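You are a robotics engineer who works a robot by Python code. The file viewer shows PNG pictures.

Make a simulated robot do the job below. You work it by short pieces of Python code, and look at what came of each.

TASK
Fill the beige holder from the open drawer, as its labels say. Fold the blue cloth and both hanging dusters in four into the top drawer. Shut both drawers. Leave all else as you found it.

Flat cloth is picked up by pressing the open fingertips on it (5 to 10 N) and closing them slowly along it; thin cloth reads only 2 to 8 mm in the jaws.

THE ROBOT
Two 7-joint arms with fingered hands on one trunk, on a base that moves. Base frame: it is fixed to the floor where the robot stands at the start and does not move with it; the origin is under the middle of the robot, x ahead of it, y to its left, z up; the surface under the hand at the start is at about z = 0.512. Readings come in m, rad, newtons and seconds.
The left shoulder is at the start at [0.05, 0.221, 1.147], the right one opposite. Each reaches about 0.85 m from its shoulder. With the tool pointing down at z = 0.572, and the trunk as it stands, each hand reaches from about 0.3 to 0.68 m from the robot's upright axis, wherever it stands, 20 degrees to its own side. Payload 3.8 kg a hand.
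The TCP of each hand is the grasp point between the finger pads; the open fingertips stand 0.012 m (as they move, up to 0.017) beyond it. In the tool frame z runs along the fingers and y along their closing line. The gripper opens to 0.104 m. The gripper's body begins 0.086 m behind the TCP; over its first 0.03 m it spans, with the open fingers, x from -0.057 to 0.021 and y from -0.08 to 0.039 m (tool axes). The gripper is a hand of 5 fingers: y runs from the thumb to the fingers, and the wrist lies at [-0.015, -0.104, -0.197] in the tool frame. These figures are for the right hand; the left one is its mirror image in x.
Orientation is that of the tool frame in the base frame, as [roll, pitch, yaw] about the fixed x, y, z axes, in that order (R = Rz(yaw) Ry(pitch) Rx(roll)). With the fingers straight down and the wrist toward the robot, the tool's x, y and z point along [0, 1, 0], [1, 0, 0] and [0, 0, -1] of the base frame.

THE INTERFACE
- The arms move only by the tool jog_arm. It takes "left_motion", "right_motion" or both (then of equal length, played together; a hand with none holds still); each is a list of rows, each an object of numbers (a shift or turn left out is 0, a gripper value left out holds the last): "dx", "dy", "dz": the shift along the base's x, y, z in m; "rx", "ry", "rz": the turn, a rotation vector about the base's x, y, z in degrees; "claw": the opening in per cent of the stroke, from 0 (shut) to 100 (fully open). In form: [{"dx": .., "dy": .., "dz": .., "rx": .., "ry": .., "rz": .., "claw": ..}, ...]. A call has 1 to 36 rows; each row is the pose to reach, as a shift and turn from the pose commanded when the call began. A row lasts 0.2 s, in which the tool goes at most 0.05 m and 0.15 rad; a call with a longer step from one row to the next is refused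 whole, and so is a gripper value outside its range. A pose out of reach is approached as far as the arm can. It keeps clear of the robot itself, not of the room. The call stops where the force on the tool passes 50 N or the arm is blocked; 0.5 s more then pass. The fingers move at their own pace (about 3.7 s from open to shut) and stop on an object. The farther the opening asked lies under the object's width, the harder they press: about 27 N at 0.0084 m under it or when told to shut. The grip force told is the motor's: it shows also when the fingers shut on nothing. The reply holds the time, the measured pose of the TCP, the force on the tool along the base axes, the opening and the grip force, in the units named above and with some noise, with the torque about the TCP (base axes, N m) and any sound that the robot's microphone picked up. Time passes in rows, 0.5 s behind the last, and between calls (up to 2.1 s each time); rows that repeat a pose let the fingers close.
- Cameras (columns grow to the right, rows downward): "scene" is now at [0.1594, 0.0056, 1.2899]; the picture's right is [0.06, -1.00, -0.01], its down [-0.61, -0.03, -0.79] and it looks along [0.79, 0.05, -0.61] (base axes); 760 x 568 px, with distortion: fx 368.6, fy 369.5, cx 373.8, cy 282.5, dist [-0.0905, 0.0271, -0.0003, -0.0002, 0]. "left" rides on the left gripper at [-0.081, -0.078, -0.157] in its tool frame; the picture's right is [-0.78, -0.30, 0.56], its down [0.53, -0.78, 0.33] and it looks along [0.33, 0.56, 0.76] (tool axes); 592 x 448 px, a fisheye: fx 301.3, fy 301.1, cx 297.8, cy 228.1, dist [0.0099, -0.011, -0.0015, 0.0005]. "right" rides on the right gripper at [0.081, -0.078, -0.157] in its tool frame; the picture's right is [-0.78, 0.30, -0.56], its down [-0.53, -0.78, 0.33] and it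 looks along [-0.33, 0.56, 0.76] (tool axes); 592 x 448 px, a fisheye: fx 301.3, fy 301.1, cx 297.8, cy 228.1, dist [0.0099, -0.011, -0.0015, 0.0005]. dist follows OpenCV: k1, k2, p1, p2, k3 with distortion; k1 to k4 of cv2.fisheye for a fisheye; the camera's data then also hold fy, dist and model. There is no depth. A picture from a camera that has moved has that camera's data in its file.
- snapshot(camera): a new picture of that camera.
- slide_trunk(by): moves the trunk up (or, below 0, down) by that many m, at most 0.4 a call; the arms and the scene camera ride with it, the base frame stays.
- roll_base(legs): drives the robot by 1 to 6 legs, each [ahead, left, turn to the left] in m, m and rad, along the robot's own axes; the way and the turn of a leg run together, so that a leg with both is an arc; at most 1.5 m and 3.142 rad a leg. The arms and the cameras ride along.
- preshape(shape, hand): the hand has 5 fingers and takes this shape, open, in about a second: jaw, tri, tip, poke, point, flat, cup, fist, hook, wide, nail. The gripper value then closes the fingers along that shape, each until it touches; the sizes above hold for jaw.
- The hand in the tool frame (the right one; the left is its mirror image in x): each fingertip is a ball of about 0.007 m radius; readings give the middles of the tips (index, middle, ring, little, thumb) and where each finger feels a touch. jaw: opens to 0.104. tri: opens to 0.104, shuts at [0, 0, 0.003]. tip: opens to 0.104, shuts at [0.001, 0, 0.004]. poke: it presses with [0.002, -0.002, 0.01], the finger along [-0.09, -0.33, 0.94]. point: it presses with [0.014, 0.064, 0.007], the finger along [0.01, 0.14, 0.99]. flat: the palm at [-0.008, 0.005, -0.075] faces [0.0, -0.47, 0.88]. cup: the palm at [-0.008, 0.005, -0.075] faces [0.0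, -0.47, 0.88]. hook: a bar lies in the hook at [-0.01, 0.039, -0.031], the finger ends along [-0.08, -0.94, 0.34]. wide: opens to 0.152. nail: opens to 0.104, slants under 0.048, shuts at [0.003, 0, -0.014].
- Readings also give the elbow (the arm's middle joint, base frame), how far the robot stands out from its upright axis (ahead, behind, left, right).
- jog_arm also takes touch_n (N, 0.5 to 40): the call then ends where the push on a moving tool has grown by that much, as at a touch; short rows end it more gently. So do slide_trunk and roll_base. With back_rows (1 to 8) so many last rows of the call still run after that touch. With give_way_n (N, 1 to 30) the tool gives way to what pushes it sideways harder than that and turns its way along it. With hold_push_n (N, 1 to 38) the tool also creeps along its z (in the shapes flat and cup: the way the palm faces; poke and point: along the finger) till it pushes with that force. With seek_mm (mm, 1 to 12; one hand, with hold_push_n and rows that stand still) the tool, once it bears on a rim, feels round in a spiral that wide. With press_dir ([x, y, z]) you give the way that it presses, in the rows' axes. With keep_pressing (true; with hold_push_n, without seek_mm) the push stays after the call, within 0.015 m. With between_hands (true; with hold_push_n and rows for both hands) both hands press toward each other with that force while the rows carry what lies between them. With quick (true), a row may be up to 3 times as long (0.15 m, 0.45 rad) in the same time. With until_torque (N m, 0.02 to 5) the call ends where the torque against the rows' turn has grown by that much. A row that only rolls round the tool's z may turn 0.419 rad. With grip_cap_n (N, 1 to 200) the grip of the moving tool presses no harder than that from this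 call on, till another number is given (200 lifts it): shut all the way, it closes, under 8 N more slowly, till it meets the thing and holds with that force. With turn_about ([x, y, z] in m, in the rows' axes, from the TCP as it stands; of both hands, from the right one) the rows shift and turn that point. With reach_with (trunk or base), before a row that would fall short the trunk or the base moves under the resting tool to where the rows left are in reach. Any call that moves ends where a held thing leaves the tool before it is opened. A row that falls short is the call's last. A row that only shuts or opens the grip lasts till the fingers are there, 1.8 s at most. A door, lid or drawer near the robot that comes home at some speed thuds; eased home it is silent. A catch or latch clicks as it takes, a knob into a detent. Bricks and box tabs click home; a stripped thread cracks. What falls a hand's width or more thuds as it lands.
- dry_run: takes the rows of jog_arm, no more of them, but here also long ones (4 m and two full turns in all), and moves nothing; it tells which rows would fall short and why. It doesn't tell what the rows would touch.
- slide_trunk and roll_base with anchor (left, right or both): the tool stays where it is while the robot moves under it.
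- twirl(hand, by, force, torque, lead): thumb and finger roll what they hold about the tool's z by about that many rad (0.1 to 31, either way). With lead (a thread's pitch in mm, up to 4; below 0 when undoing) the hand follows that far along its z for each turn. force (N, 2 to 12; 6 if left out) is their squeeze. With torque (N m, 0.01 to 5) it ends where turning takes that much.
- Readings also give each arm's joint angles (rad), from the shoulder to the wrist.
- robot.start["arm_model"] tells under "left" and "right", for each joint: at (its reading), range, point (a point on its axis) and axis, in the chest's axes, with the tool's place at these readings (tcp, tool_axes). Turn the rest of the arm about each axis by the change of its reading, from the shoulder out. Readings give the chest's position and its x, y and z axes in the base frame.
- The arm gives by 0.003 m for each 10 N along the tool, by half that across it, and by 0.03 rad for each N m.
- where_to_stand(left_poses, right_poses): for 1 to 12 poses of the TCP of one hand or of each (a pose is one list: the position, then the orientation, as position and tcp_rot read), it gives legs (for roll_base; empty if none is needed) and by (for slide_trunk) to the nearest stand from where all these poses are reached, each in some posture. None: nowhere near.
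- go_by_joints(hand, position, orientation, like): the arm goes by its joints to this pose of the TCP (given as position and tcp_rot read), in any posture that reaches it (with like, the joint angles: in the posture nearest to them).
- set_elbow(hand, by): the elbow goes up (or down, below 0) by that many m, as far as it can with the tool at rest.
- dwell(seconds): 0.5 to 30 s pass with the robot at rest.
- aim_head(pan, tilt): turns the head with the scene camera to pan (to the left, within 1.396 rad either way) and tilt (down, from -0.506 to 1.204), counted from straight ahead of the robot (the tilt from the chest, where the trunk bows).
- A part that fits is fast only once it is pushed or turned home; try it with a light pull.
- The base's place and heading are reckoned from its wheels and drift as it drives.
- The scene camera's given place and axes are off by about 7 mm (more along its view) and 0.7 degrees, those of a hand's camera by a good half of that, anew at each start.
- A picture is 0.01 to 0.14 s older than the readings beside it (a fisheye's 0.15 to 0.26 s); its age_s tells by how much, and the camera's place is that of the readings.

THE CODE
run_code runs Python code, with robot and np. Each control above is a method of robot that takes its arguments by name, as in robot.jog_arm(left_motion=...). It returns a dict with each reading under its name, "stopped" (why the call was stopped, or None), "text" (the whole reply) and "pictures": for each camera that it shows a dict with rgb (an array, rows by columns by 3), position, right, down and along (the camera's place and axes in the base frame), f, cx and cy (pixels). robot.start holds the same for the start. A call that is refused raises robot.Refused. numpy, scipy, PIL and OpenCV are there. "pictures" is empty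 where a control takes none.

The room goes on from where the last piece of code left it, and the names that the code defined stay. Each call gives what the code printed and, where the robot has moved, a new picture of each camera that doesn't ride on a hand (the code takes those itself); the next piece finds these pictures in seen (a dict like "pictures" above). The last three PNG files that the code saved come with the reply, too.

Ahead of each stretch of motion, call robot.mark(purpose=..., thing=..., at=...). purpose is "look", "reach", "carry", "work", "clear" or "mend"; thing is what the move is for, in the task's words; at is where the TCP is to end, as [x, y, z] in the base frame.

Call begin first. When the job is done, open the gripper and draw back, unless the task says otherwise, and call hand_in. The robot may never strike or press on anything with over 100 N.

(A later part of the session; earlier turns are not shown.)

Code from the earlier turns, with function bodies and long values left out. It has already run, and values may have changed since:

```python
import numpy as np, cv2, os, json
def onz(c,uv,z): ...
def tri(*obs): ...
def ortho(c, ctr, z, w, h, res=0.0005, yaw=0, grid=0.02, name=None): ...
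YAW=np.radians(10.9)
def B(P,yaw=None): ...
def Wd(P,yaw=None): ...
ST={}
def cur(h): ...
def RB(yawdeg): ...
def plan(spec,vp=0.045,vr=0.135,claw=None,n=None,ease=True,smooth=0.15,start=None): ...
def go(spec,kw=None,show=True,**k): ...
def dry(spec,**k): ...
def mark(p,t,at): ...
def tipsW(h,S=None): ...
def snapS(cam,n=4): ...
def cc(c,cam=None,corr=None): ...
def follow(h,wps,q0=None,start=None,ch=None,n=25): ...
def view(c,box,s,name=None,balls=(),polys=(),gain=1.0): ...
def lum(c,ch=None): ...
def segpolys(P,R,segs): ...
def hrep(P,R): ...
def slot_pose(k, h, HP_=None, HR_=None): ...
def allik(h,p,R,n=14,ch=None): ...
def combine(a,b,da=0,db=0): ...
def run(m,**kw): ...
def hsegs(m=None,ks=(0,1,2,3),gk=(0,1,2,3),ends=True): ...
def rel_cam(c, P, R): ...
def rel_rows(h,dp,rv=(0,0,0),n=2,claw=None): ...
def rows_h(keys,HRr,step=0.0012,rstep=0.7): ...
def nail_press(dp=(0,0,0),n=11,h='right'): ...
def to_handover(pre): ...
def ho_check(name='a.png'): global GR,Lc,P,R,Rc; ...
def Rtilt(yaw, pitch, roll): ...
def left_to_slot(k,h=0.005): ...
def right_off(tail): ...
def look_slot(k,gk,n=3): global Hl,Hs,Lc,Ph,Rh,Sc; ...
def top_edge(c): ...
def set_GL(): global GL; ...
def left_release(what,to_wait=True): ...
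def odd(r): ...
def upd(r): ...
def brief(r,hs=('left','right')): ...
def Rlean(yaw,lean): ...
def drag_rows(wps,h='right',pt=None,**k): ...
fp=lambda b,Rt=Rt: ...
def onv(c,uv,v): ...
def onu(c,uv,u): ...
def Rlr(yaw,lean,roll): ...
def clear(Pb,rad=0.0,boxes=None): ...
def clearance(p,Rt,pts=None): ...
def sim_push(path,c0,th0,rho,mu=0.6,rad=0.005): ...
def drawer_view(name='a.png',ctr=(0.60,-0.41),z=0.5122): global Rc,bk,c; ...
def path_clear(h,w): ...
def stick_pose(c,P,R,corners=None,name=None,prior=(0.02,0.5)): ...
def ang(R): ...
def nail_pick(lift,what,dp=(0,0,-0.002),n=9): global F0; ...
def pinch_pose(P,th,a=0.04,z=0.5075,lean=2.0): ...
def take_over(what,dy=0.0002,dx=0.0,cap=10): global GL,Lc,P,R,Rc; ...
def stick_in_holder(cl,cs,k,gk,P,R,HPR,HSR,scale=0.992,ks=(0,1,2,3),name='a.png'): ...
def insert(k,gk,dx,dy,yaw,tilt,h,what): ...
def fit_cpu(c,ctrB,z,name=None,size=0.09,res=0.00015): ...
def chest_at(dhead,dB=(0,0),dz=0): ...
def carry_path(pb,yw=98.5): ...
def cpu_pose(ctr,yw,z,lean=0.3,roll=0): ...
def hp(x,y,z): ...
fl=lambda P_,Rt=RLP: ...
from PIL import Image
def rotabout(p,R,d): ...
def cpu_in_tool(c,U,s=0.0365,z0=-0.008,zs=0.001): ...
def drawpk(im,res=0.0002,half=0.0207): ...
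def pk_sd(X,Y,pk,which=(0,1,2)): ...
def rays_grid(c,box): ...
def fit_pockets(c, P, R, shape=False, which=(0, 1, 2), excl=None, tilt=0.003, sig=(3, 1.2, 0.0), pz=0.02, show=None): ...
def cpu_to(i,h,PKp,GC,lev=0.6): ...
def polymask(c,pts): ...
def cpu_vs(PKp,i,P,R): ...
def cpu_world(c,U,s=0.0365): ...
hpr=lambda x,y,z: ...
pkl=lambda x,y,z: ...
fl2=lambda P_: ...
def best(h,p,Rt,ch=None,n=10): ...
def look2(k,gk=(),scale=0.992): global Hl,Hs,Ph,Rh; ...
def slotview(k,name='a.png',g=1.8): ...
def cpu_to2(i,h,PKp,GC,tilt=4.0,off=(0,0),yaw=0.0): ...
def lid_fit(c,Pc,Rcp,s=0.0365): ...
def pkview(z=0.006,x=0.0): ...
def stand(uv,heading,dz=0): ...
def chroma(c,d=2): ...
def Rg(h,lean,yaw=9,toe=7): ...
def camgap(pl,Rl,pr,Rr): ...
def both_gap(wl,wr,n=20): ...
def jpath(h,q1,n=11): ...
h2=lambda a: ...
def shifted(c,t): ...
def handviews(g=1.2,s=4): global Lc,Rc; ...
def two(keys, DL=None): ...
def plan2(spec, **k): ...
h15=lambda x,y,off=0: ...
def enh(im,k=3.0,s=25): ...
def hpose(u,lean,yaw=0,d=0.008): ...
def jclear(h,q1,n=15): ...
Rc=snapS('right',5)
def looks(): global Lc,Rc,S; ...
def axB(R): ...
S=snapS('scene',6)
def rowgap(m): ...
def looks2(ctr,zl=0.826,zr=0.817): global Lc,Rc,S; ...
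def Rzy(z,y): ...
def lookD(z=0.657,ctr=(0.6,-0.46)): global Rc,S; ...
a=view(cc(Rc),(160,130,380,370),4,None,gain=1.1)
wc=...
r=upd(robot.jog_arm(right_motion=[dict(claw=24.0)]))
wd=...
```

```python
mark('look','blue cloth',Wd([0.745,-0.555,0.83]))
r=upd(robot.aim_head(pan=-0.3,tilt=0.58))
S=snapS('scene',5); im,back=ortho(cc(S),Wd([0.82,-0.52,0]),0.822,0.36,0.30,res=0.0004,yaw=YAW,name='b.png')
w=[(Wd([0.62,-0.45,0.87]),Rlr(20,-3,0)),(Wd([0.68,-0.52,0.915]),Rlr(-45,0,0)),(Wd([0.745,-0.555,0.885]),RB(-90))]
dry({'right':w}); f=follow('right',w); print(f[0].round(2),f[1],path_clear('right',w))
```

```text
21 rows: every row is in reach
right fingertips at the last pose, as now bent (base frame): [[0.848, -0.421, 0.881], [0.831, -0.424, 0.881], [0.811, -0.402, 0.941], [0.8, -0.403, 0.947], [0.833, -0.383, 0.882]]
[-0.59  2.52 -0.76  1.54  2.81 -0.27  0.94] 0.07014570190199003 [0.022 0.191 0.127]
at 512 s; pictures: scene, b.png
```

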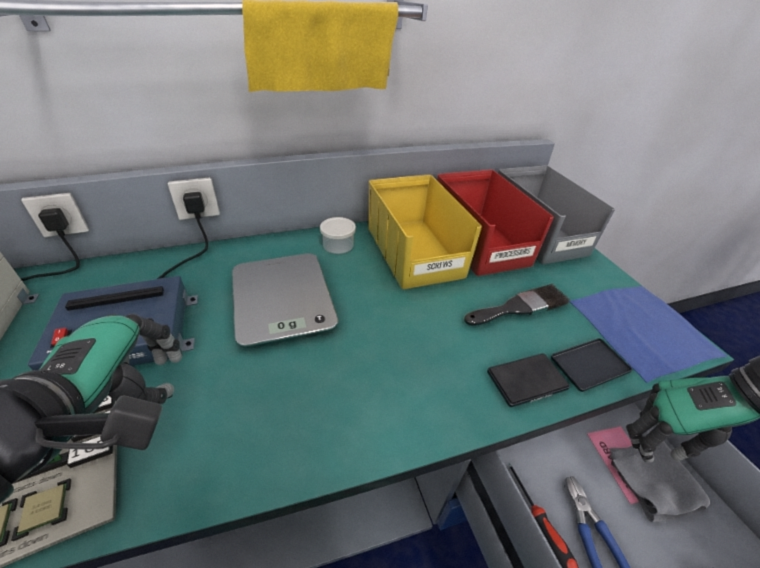

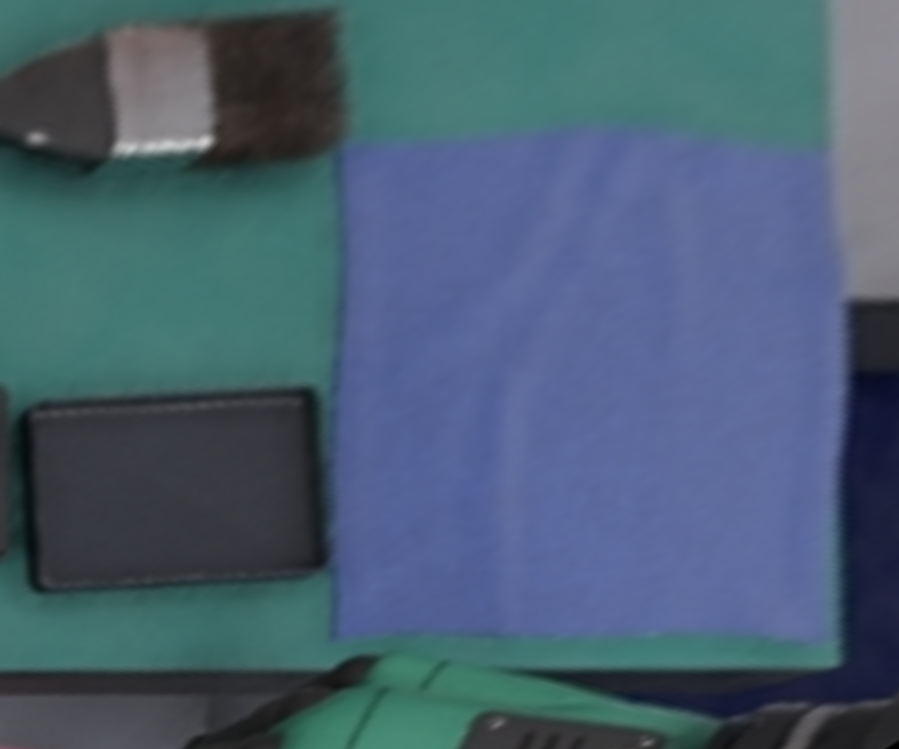

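```python
mark('reach','blue cloth',Wd([0.745,-0.563,0.83]))
w=[(Wd([0.62,-0.45,0.87]),Rlr(20,-3,0)),(Wd([0.68,-0.52,0.915]),Rlr(-45,0,0)),(Wd([0.745,-0.563,0.885]),RB(-90))]
go({'right':w},claw={'right':42})
def lookT(h,z,ctr,w=0.36,hh=0.3,res=0.0004,name='b.png',c=None):
    c=c or snapS(h,5); im,back=ortho(cc(c),Wd([ctr[0],ctr[1],0]),z,w,hh,res=res,yaw=YAW); im=im.copy(); H,W=im.shape[:2]
    for v in np.arange(np.floor((ctr[1]-w/2)*50)/50,ctr[1]+w/2,0.02):
        x=int(W/2+(ctr[1]-v)/res); cv2.line(im,(x,0),(x,12),(255,255,0),1); cv2.putText(im,'%.2f'%v,(x-20,26),0,0.38,(255,255,0),1)
    for u in np.arange(np.floor((ctr[0]-hh/2)*50)/50,ctr[0]+hh/2,0.02):
        y=int(H/2-(u-ctr[0])/res); cv2.line(im,(0,y),(12,y),(255,255,0),1); cv2.putText(im,'%.2f'%u,(14,y+4),0,0.38,(255,255,0),1)
    if name: Image.fromarray(im).save(name)
    return c
Rc=lookT('right',0.817,(0.80,-0.56)); Image.fromarray(cv2.resize(cc(Rc)['rgb'],None,fx=2,fy=2,interpolation=cv2.INTER_CUBIC)).save('a.png')
```

```text
t 517.3 stopped: None
  right B [ 0.7449 -0.5631  0.8851] F [1.0, 0.7, -0.3]  w 0.0423 gf 0.1 elb [ 0.42 -0.42  1.19] q [ 0.98  1.77 -1.18  1.74  0.98 -1.31  1.77] touch None
at 517 s; pictures: scene, b.png, a.png
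```

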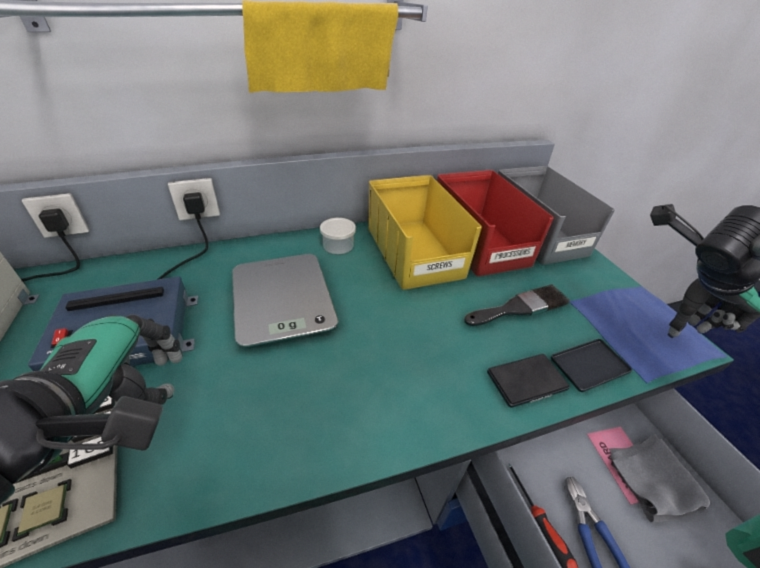

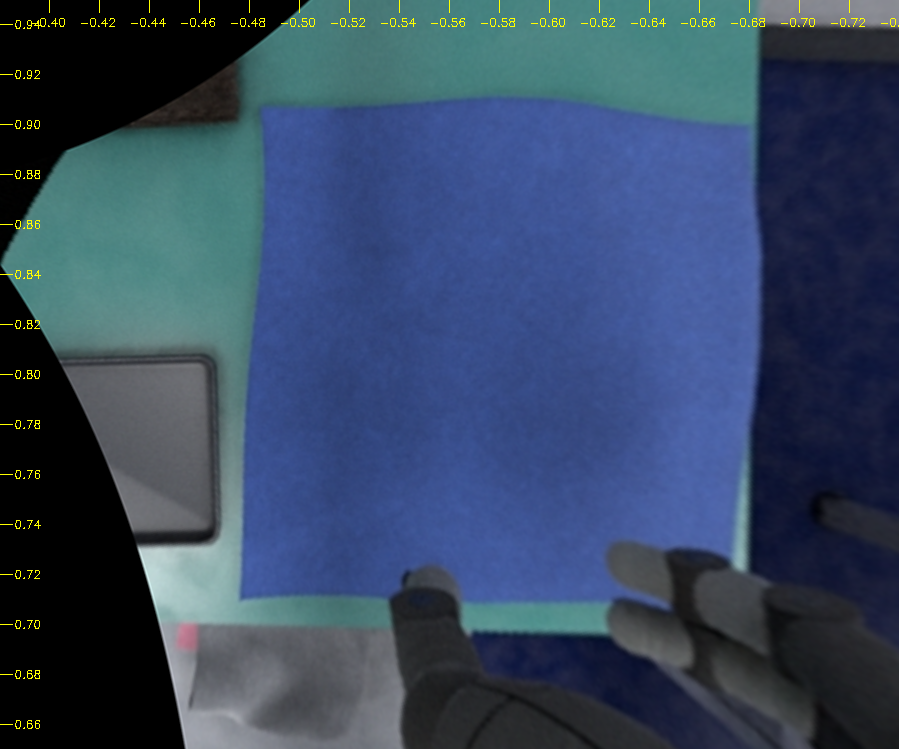

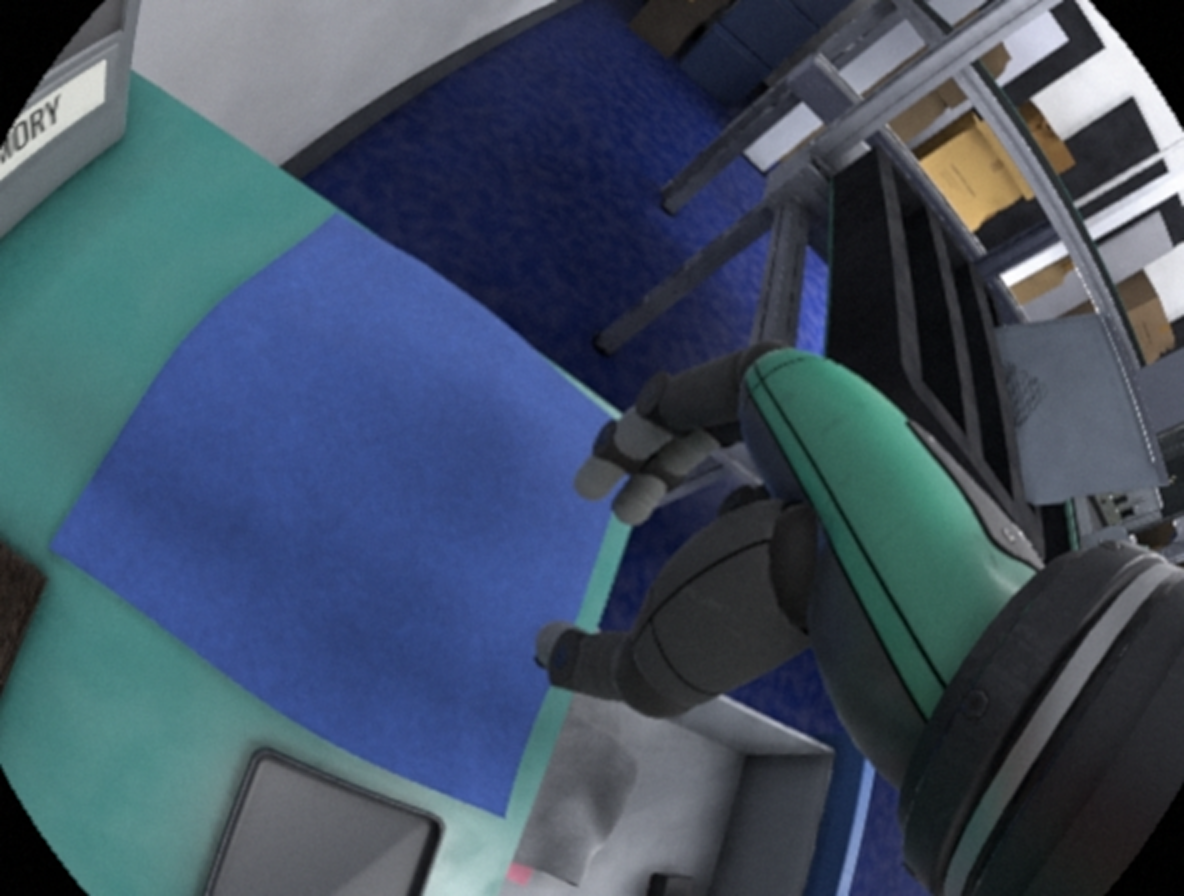

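```python
Rp=Rlean(-90,1)
go({'right':[(Wd([0.738,-0.576,0.843]),Rp)]},vp=0.02)
r=go({'right':[(Wd([0.738,-0.576,0.812]),Rp)]},vp=0.003,ease=False,kw=dict(touch_n=3))
mark('work','blue cloth',cur('right')[0])
rows=[dict(dx=0.0) for _ in range(3)]+[dict(claw=float(c)) for c in [36,30,24,18,12,6,0,0]]
r=upd(robot.jog_arm(right_motion=rows,hold_push_n=7,grip_cap_n=12)); brief(r,('right',))
print(ST['right_fingertips'])
Rc=lookT('right',0.817,(0.80,-0.56)); Image.fromarray(cv2.resize(cc(Rc)['rgb'],None,fx=2,fy=2,interpolation=cv2.INTER_CUBIC)).save('a.png')
```

```text
t 518.4 stopped: None
  right B [ 0.738  -0.5765  0.8428] F [1.2, 1.0, -0.3]  w 0.0423 gf 0.0 elb [ 0.43 -0.43  1.18] q [ 0.93  1.74 -1.24  1.68  0.93 -1.2   1.81] touch None
  !! stopped in row 7 (right hand): the force on the tool changed by as much as was asked; the commanded pose now lies on the row's line, as far along as the tool got
t 520.3 stopped: stopped in row 7 (right hand): the force on the tool changed by as much as was asked; the 
  right B [ 0.7385 -0.576   0.83  ] F [0.0, 0.0, 1.0]  w 0.044 gf 0.0 elb [ 0.43 -0.43  1.17] q [ 0.91  1.71 -1.25  1.66  0.92 -1.18  1.83] touch None
  !! stopped in row 6 (right hand): the held thing left the tool; the commanded pose is now the measured one
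t 522.4 stopped: stopped in row 6 (right hand): the held thing left the tool; the commanded pose is now the
  right B [ 0.7384 -0.578   0.8287] F [-0.1, -1.0, 1.4] [0.43, -0.31, 4.68] w 0.0203 gf 11.4 elb [ 0.43 -0.43  1.17] q [ 0.91  1.71 -1.25  1.66  0.9  -1.17  1.84] touch None
[[0.0088, 0.0167, 0.0026], [-0.0092, 0.014, 0.0029], [-0.0249, -0.0073, -0.0575], [-0.0368, -0.0079, -0.0638], [0.001, -0.0078, 0.0]]
at 523 s; pictures: scene, b.png, a.png
```

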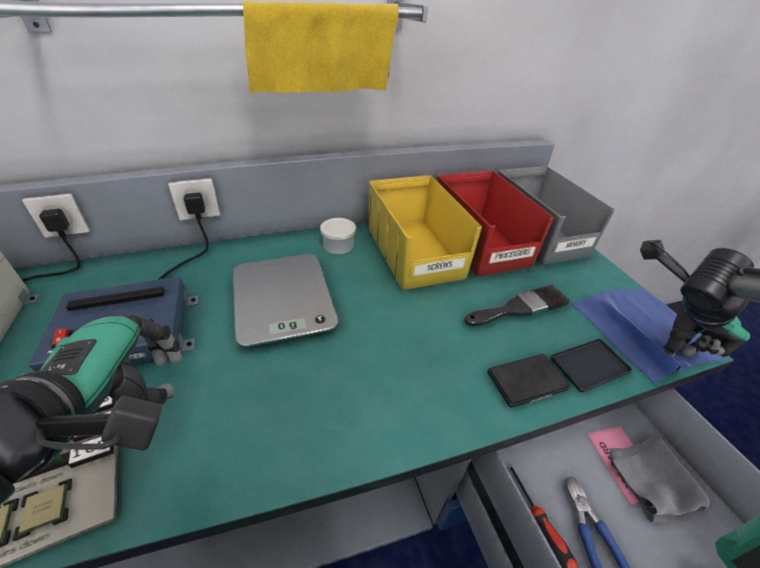

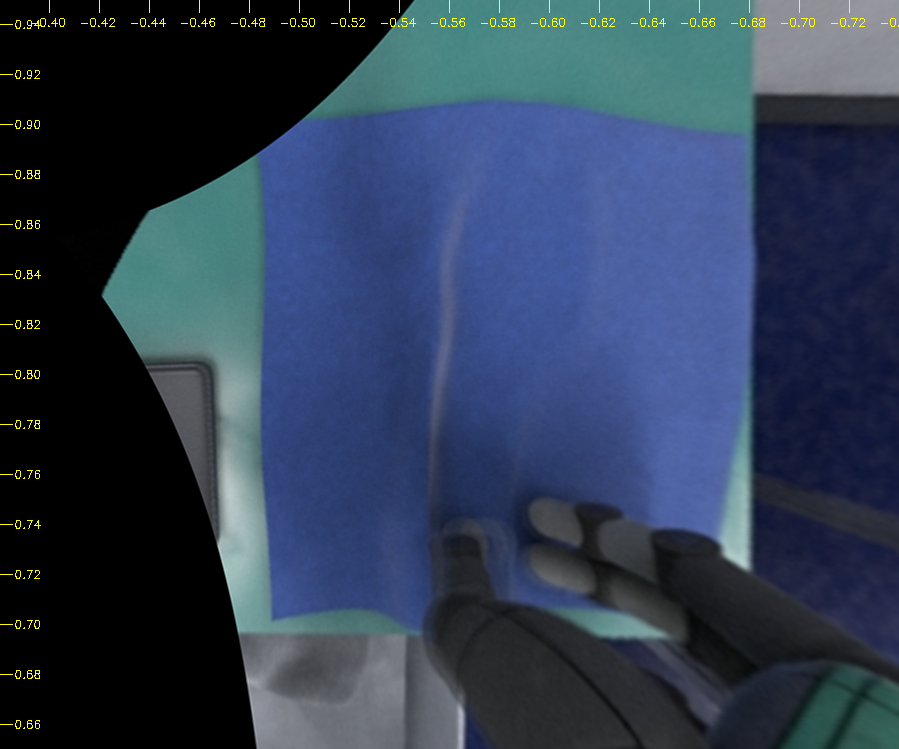

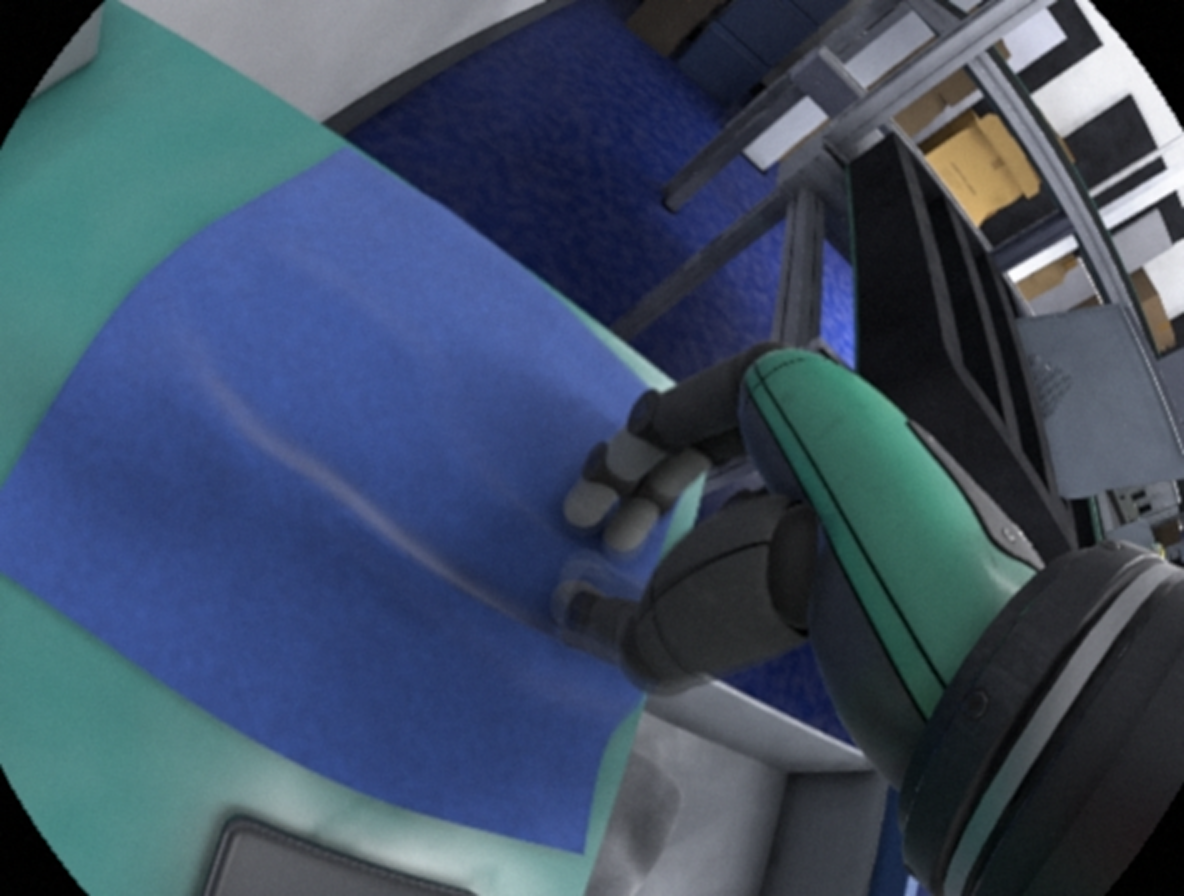

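```python
Rc=snapS('right',1); Rc2=snapS('right',1); S=snapS('scene',4)
a=view(cc(Rc),(220,220,380,380),6,None,gain=1.5); b=view(cc(S),(620,290,740,410),8,None,gain=1.4); Image.fromarray(np.hstack([a,b])).save('d.png')
print(ST['right_fingertips'],ST['right_grip_width'])
```

```text
[[0.0088, 0.0167, 0.0026], [-0.0092, 0.014, 0.0029], [-0.0249, -0.0073, -0.0575], [-0.0368, -0.0079, -0.0638], [0.001, -0.0078, 0.0]] 0.0203
at 523 s; pictures: d.png
```

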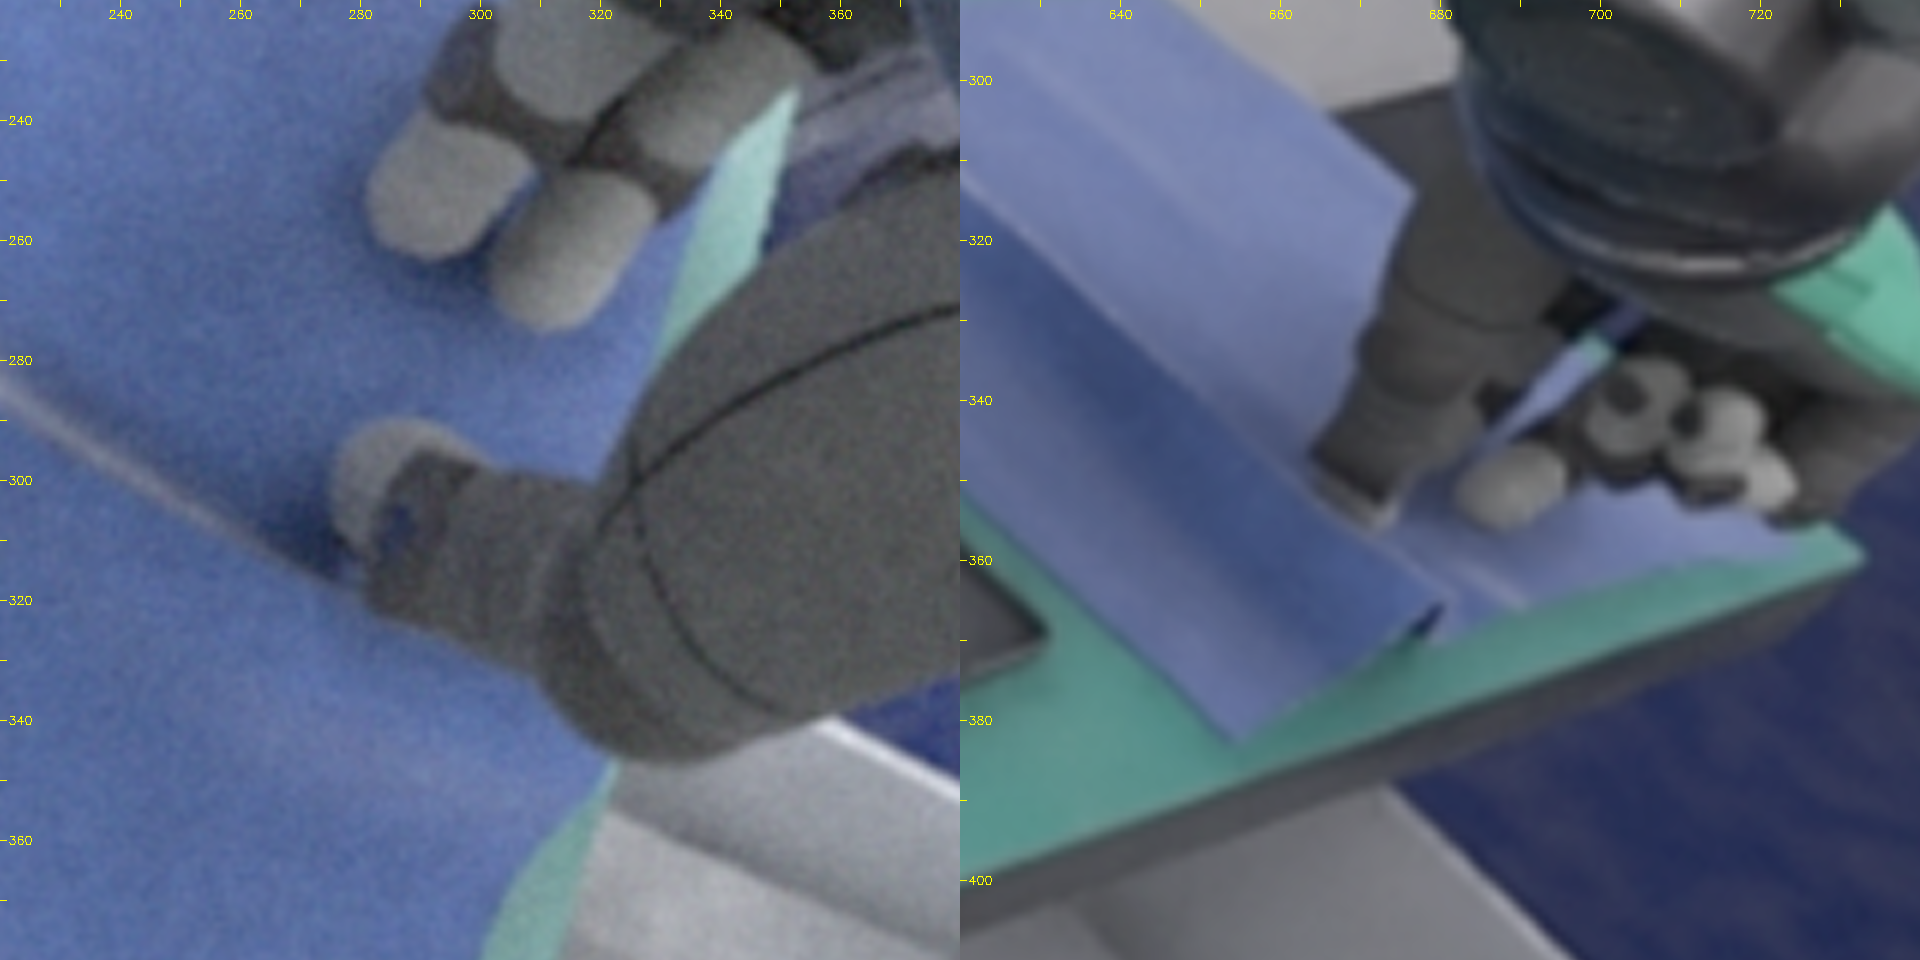

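```python
rows=[dict(claw=float(c)) for c in [14,10,6,0,0,0]]
r=upd(robot.jog_arm(right_motion=rows,hold_push_n=5,grip_cap_n=18)); brief(r,('right',))
print(ST['right_fingertips'])
def lookB():
    global Rc,S
    Rc=snapS('right',3); S=snapS('scene',4)
    a=view(cc(Rc),(160,180,400,420),4,None,gain=1.4); b=view(cc(S),(570,230,760,420),5,None,gain=1.3); b=np.vstack([b,np.zeros((10,b.shape[1],3),np.uint8)]); Image.fromarray(np.hstack([a,b])).save('d.png')
lookB()
```

```text
t 525.3 stopped: None
  right B [ 0.7377 -0.5791  0.8279] F [-0.7, -2.1, 5.6] [-0.14, -0.8, 4.06] w 0.0045 gf 18.4 elb [ 0.43 -0.43  1.17] q [ 0.91  1.71 -1.25  1.66  0.9  -1.17  1.85] touch None
[[0.0079, 0.0061, 0.0022], [-0.0097, 0.0037, 0.0008], [-0.025, -0.005, -0.0653], [-0.0368, -0.0063, -0.0694], [0.0, -0.0004, -0.0009]]
at 525 s; pictures: scene, d.png
```

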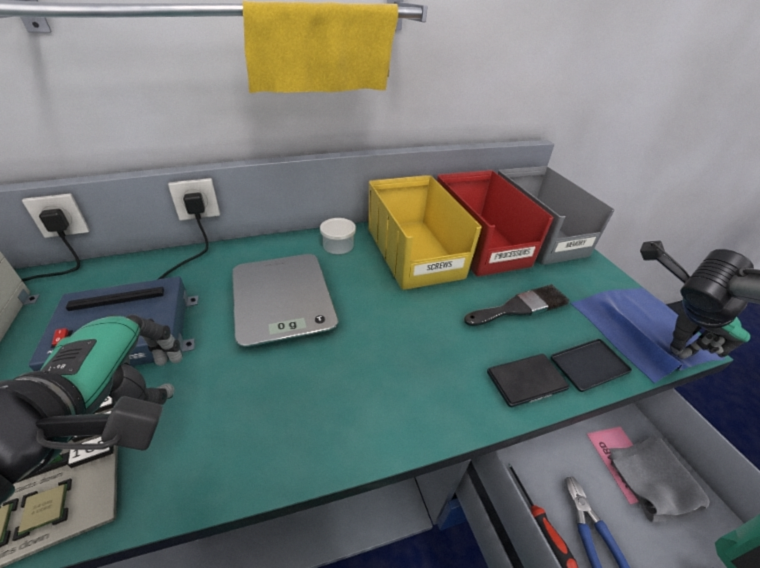

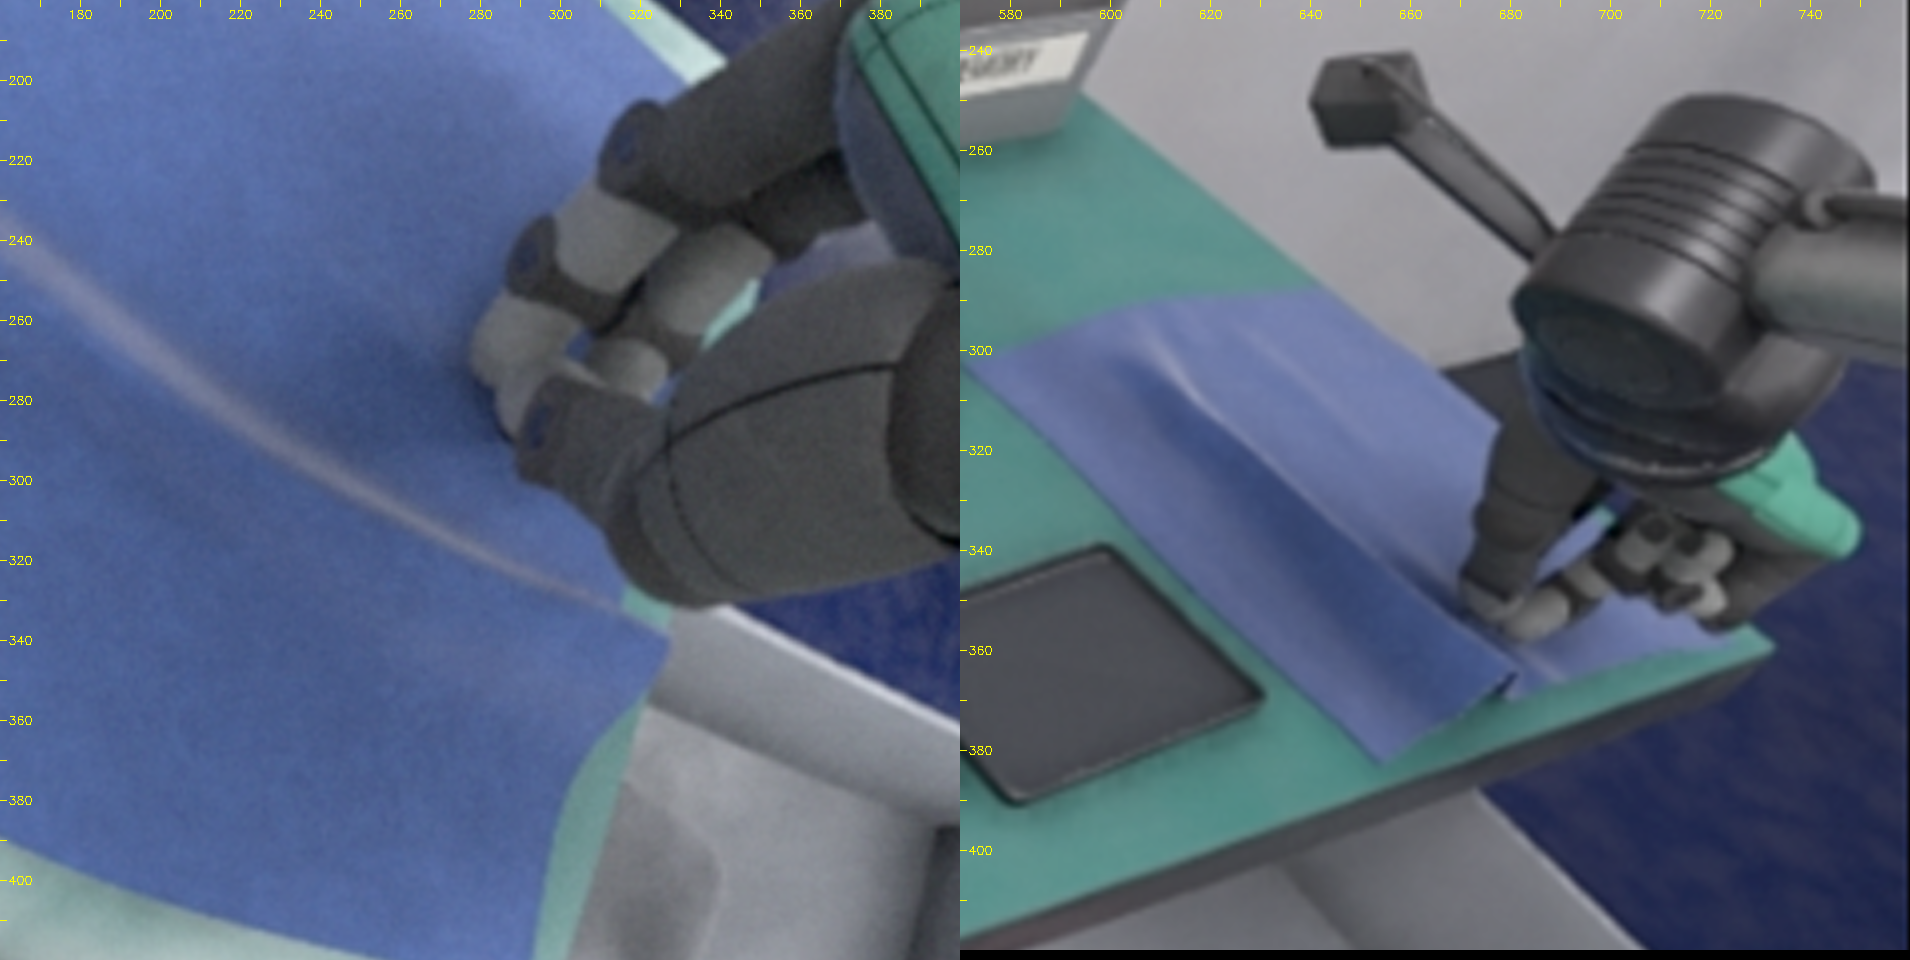

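```python
Rc=lookT('right',0.818,(0.77,-0.57),w=0.26,hh=0.2,res=0.00025,name='b.png')
P,e=tri((S,(680,364.5)),(Rc,(327,339))); print('ridge top at near edge',B(P),e)
for roll in (-60,-55):
    Rp=Rlr(-90,5.5,roll); print(axB(Rp))
    w=[(Wd([0.733,-0.579,0.86]),Rlr(-90,2,-10)),(Wd([0.733,-0.577,0.852]),Rp),(Wd([0.733,-0.577,0.828]),Rp),(Wd([0.733,-0.542,0.828]),Rp),(Wd([0.77,-0.55,0.92]),Rlr(-85,0,-30)),(Wd([0.78,-0.53,1.03]),Rlr(-70,0,5))]
    print(robot.dry_run(**plan({'right':w}))['text'].split('\n')[0]); print(clearance(*w[2]),follow('right',w[:3])[0].round(2))
```

```text
ridge top at near edge [ 0.7157 -0.5469  0.8402] [0.0036, 0.0036]
[[ 0.5   0.08  0.86]
 [-0.   -1.    0.1 ]
 [ 0.87 -0.05 -0.5 ]]
every row is in reach
[0.032 0.148 0.082] [ 2.2   2.34 -2.48  1.79 -0.54 -0.43  2.95]
[[ 0.57  0.08  0.82]
 [-0.   -1.    0.1 ]
 [ 0.82 -0.05 -0.57]]
every row is in reach
[0.034 0.15  0.083] [ 2.03  2.21 -2.42  1.82 -0.41 -0.52  2.95]
at 525 s; pictures: scene, b.png
```

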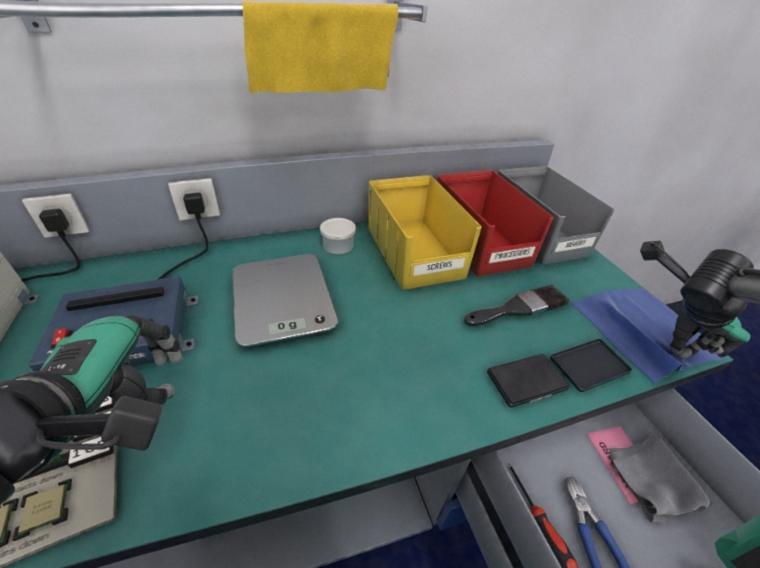

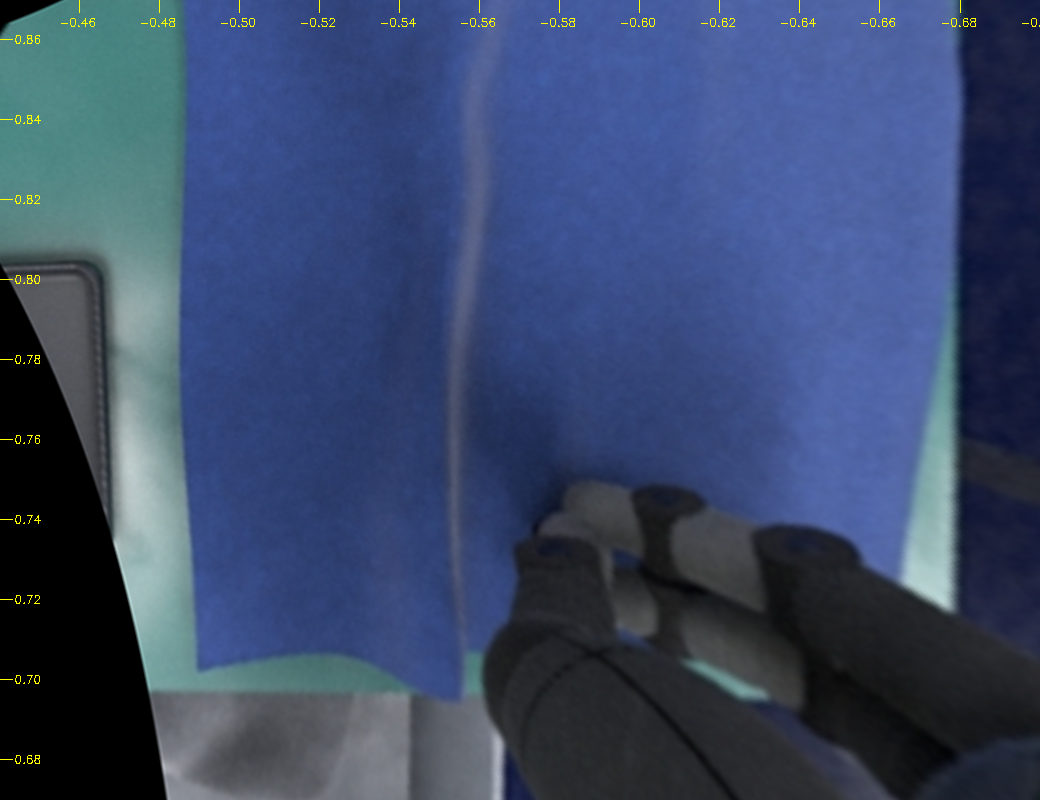

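```python
mark('mend','blue cloth',Wd([0.732,-0.577,0.828]))
Rp=Rlr(-90,5,-58)
w=[(Wd([0.737,-0.579,0.862]),Rlr(-90,1,-8)),(Wd([0.732,-0.577,0.868]),Rlr(-90,4,-40)),(Wd([0.732,-0.577,0.856]),Rp)]
m=plan({'right':w},n=16)
for i,row in enumerate(m['right_motion']): row['claw']=10.0 if i<2 else 77.0
run(m)
print(ST['right_fingertips']); T=B(np.array(tipsW('right'))); print(T)
Rc=lookT('right',0.818,(0.79,-0.57),w=0.3,hh=0.26,res=0.0003,name='b.png'); lookB()
```

```text
t 529.0 stopped: None
  right B [ 0.7329 -0.5755  0.8538] F [-0.7, 0.3, -0.3]  w 0.0818 gf 0.0 elb [ 0.28 -0.38  1.1 ] q [ 1.93  2.22 -2.32  1.88 -0.42 -0.51  3.03] touch None
[[0.0088, 0.0471, 0.0044], [-0.0086, 0.0472, 0.004], [-0.0245, -0.0066, -0.0553], [-0.0362, -0.0082, -0.0624], [0.0006, -0.0496, 0.0033]]
[[ 0.7415 -0.6219  0.8631]
 [ 0.7319 -0.6233  0.8487]
 [ 0.673  -0.5683  0.862 ]
 [ 0.6608 -0.5673  0.8558]
 [ 0.7358 -0.5262  0.8481]]
at 529 s; pictures: scene, b.png, d.png
```

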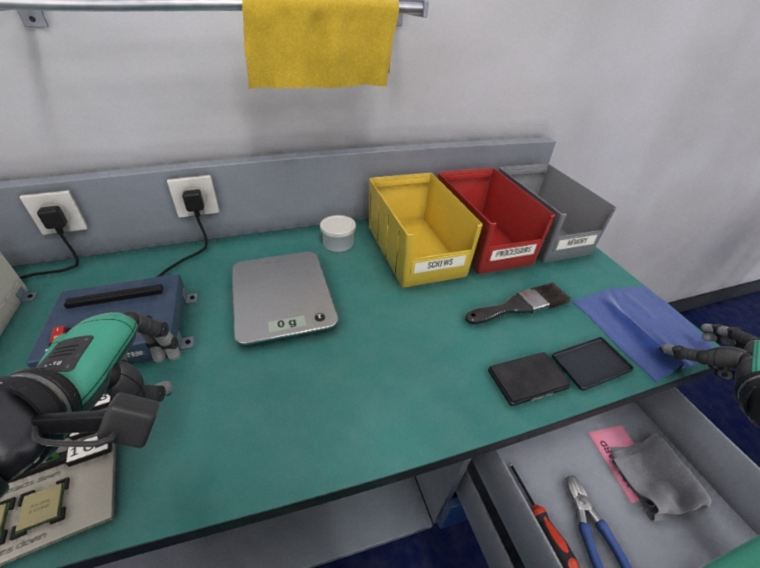

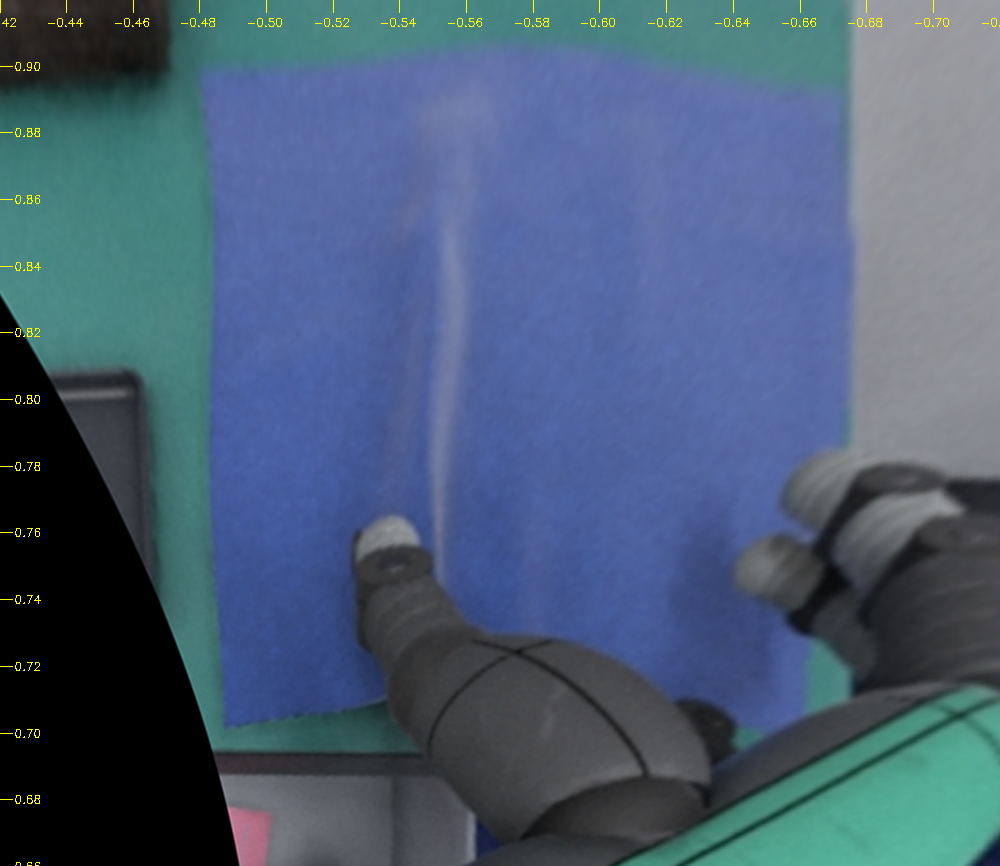

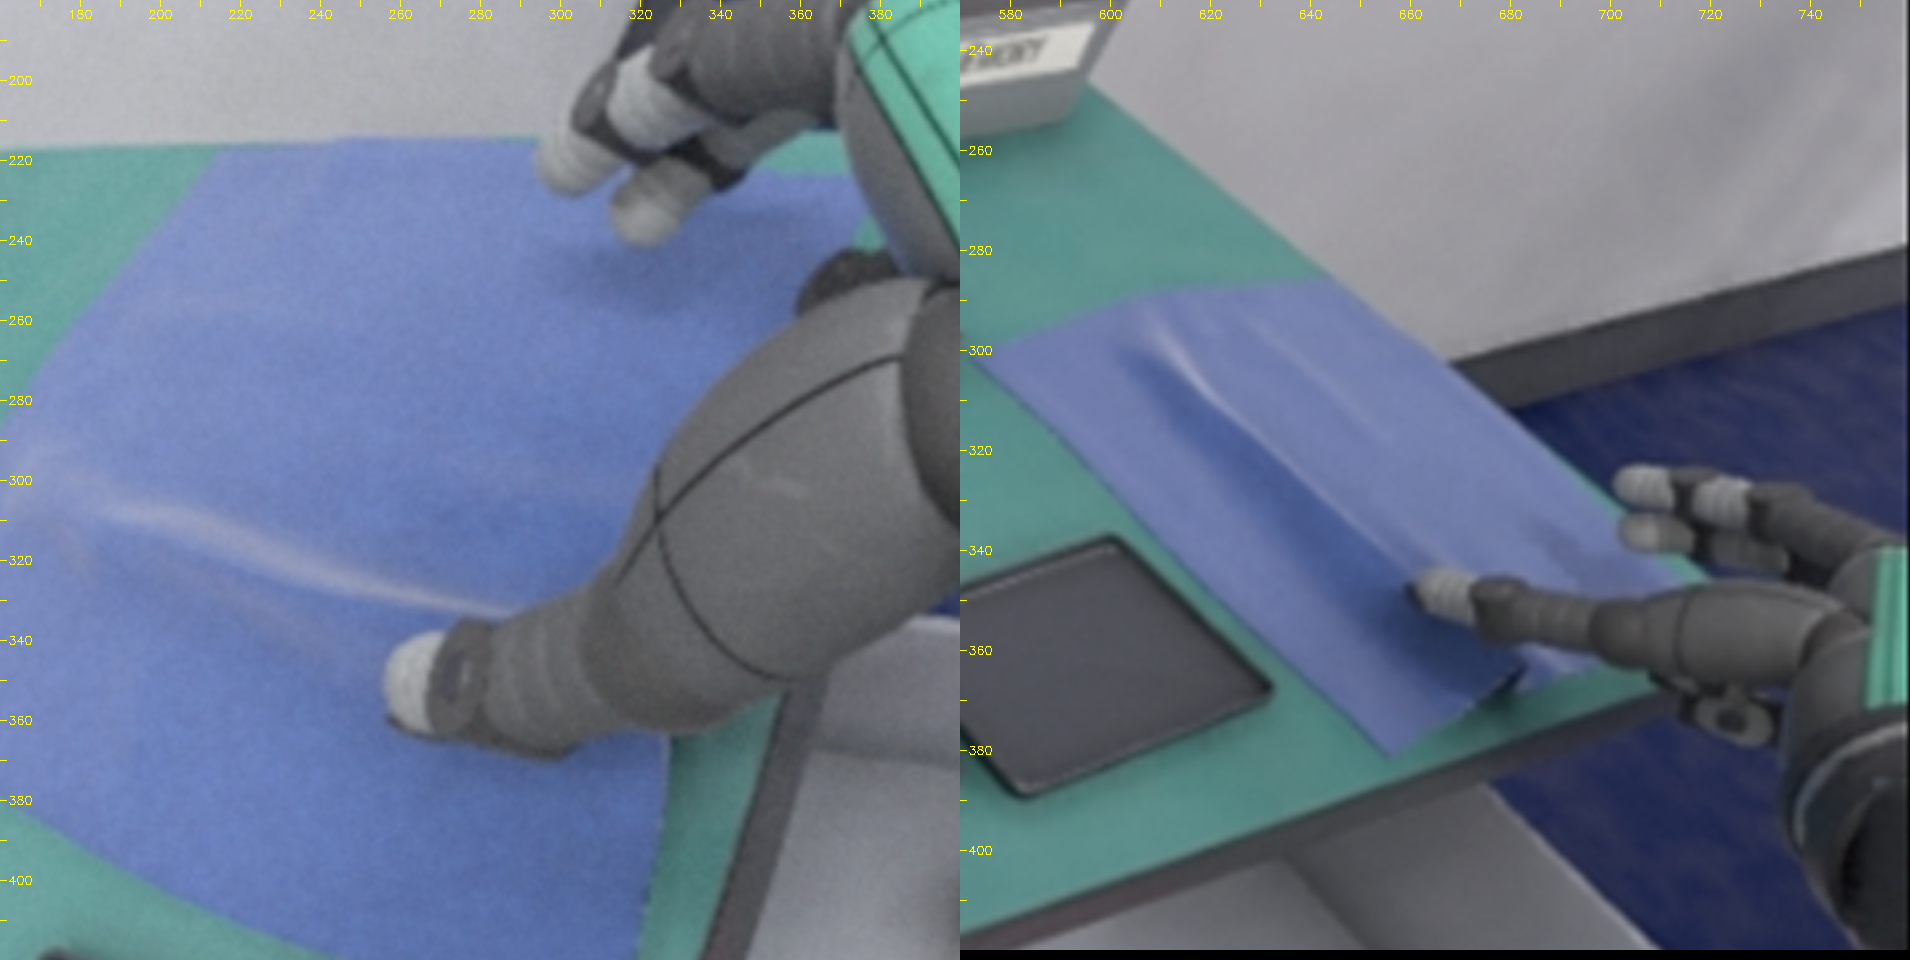

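```python
r=upd(robot.jog_arm(right_motion=[dict(dz=-0.003*(i+1)) for i in range(11)],touch_n=3)); brief(r,('right',))
print(B(np.array(tipsW('right')))[[0,1,4]])
mark('work','blue cloth',Wd([0.733,-0.54,0.83]))
def sweep(c0,c1,dvtot,n,dz=-0.0012,**kw):
    rows=[]
    for i in range(n):
        f=(i+1)/n; d=Wd([0,dvtot*f,dz]); rows.append(dict(dx=float(d[0]),dy=float(d[1]),dz=float(d[2]),claw=float(c0+(c1-c0)*f)))
    r=upd(robot.jog_arm(right_motion=rows,**kw)); brief(r,('right',)); print(B(np.array(tipsW('right')))[[0,1,4]]); return r
r=sweep(77,41,0.016,9,grip_cap_n=16)
Rc=lookT('right',0.818,(0.79,-0.57),w=0.3,hh=0.26,res=0.0003,name='b.png'); lookB()
```

```text
!! stopped in row 10 (right hand): the force on the tool changed by as much as was asked; the commanded pose now lies on the row's line, as far along as the tool got
t 531.5 stopped: stopped in row 10 (right hand): the force on the tool changed by as much as was asked; the
  right B [ 0.7337 -0.5752  0.8302] F [0.4, 0.6, 1.3]  w 0.0787 gf 0.0 elb [ 0.28 -0.35  1.04] q [ 2.22  2.37 -2.44  1.82 -0.36 -0.42  2.73] touch [None, None, None, None, [-0.0055, -0.0528, 0.0094]]
[[ 0.7424 -0.6216  0.8393]
 [ 0.7329 -0.623   0.8248]
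 [ 0.7369 -0.5275  0.8251]]
t 533.8 stopped: None
  right B [ 0.7318 -0.5604  0.8301] F [-1.1, -2.2, 4.1]  w 0.0291 gf 3.1 elb [ 0.27 -0.35  1.04] q [ 2.22  2.4  -2.45  1.87 -0.38 -0.46  2.72] touch [None, [-0.0122, 0.022, 0.0112], None, None, None]
[[ 0.7389 -0.5793  0.8373]
 [ 0.7295 -0.5843  0.8234]
 [ 0.7329 -0.5488  0.8297]]
at 534 s; pictures: scene, b.png, d.png
```

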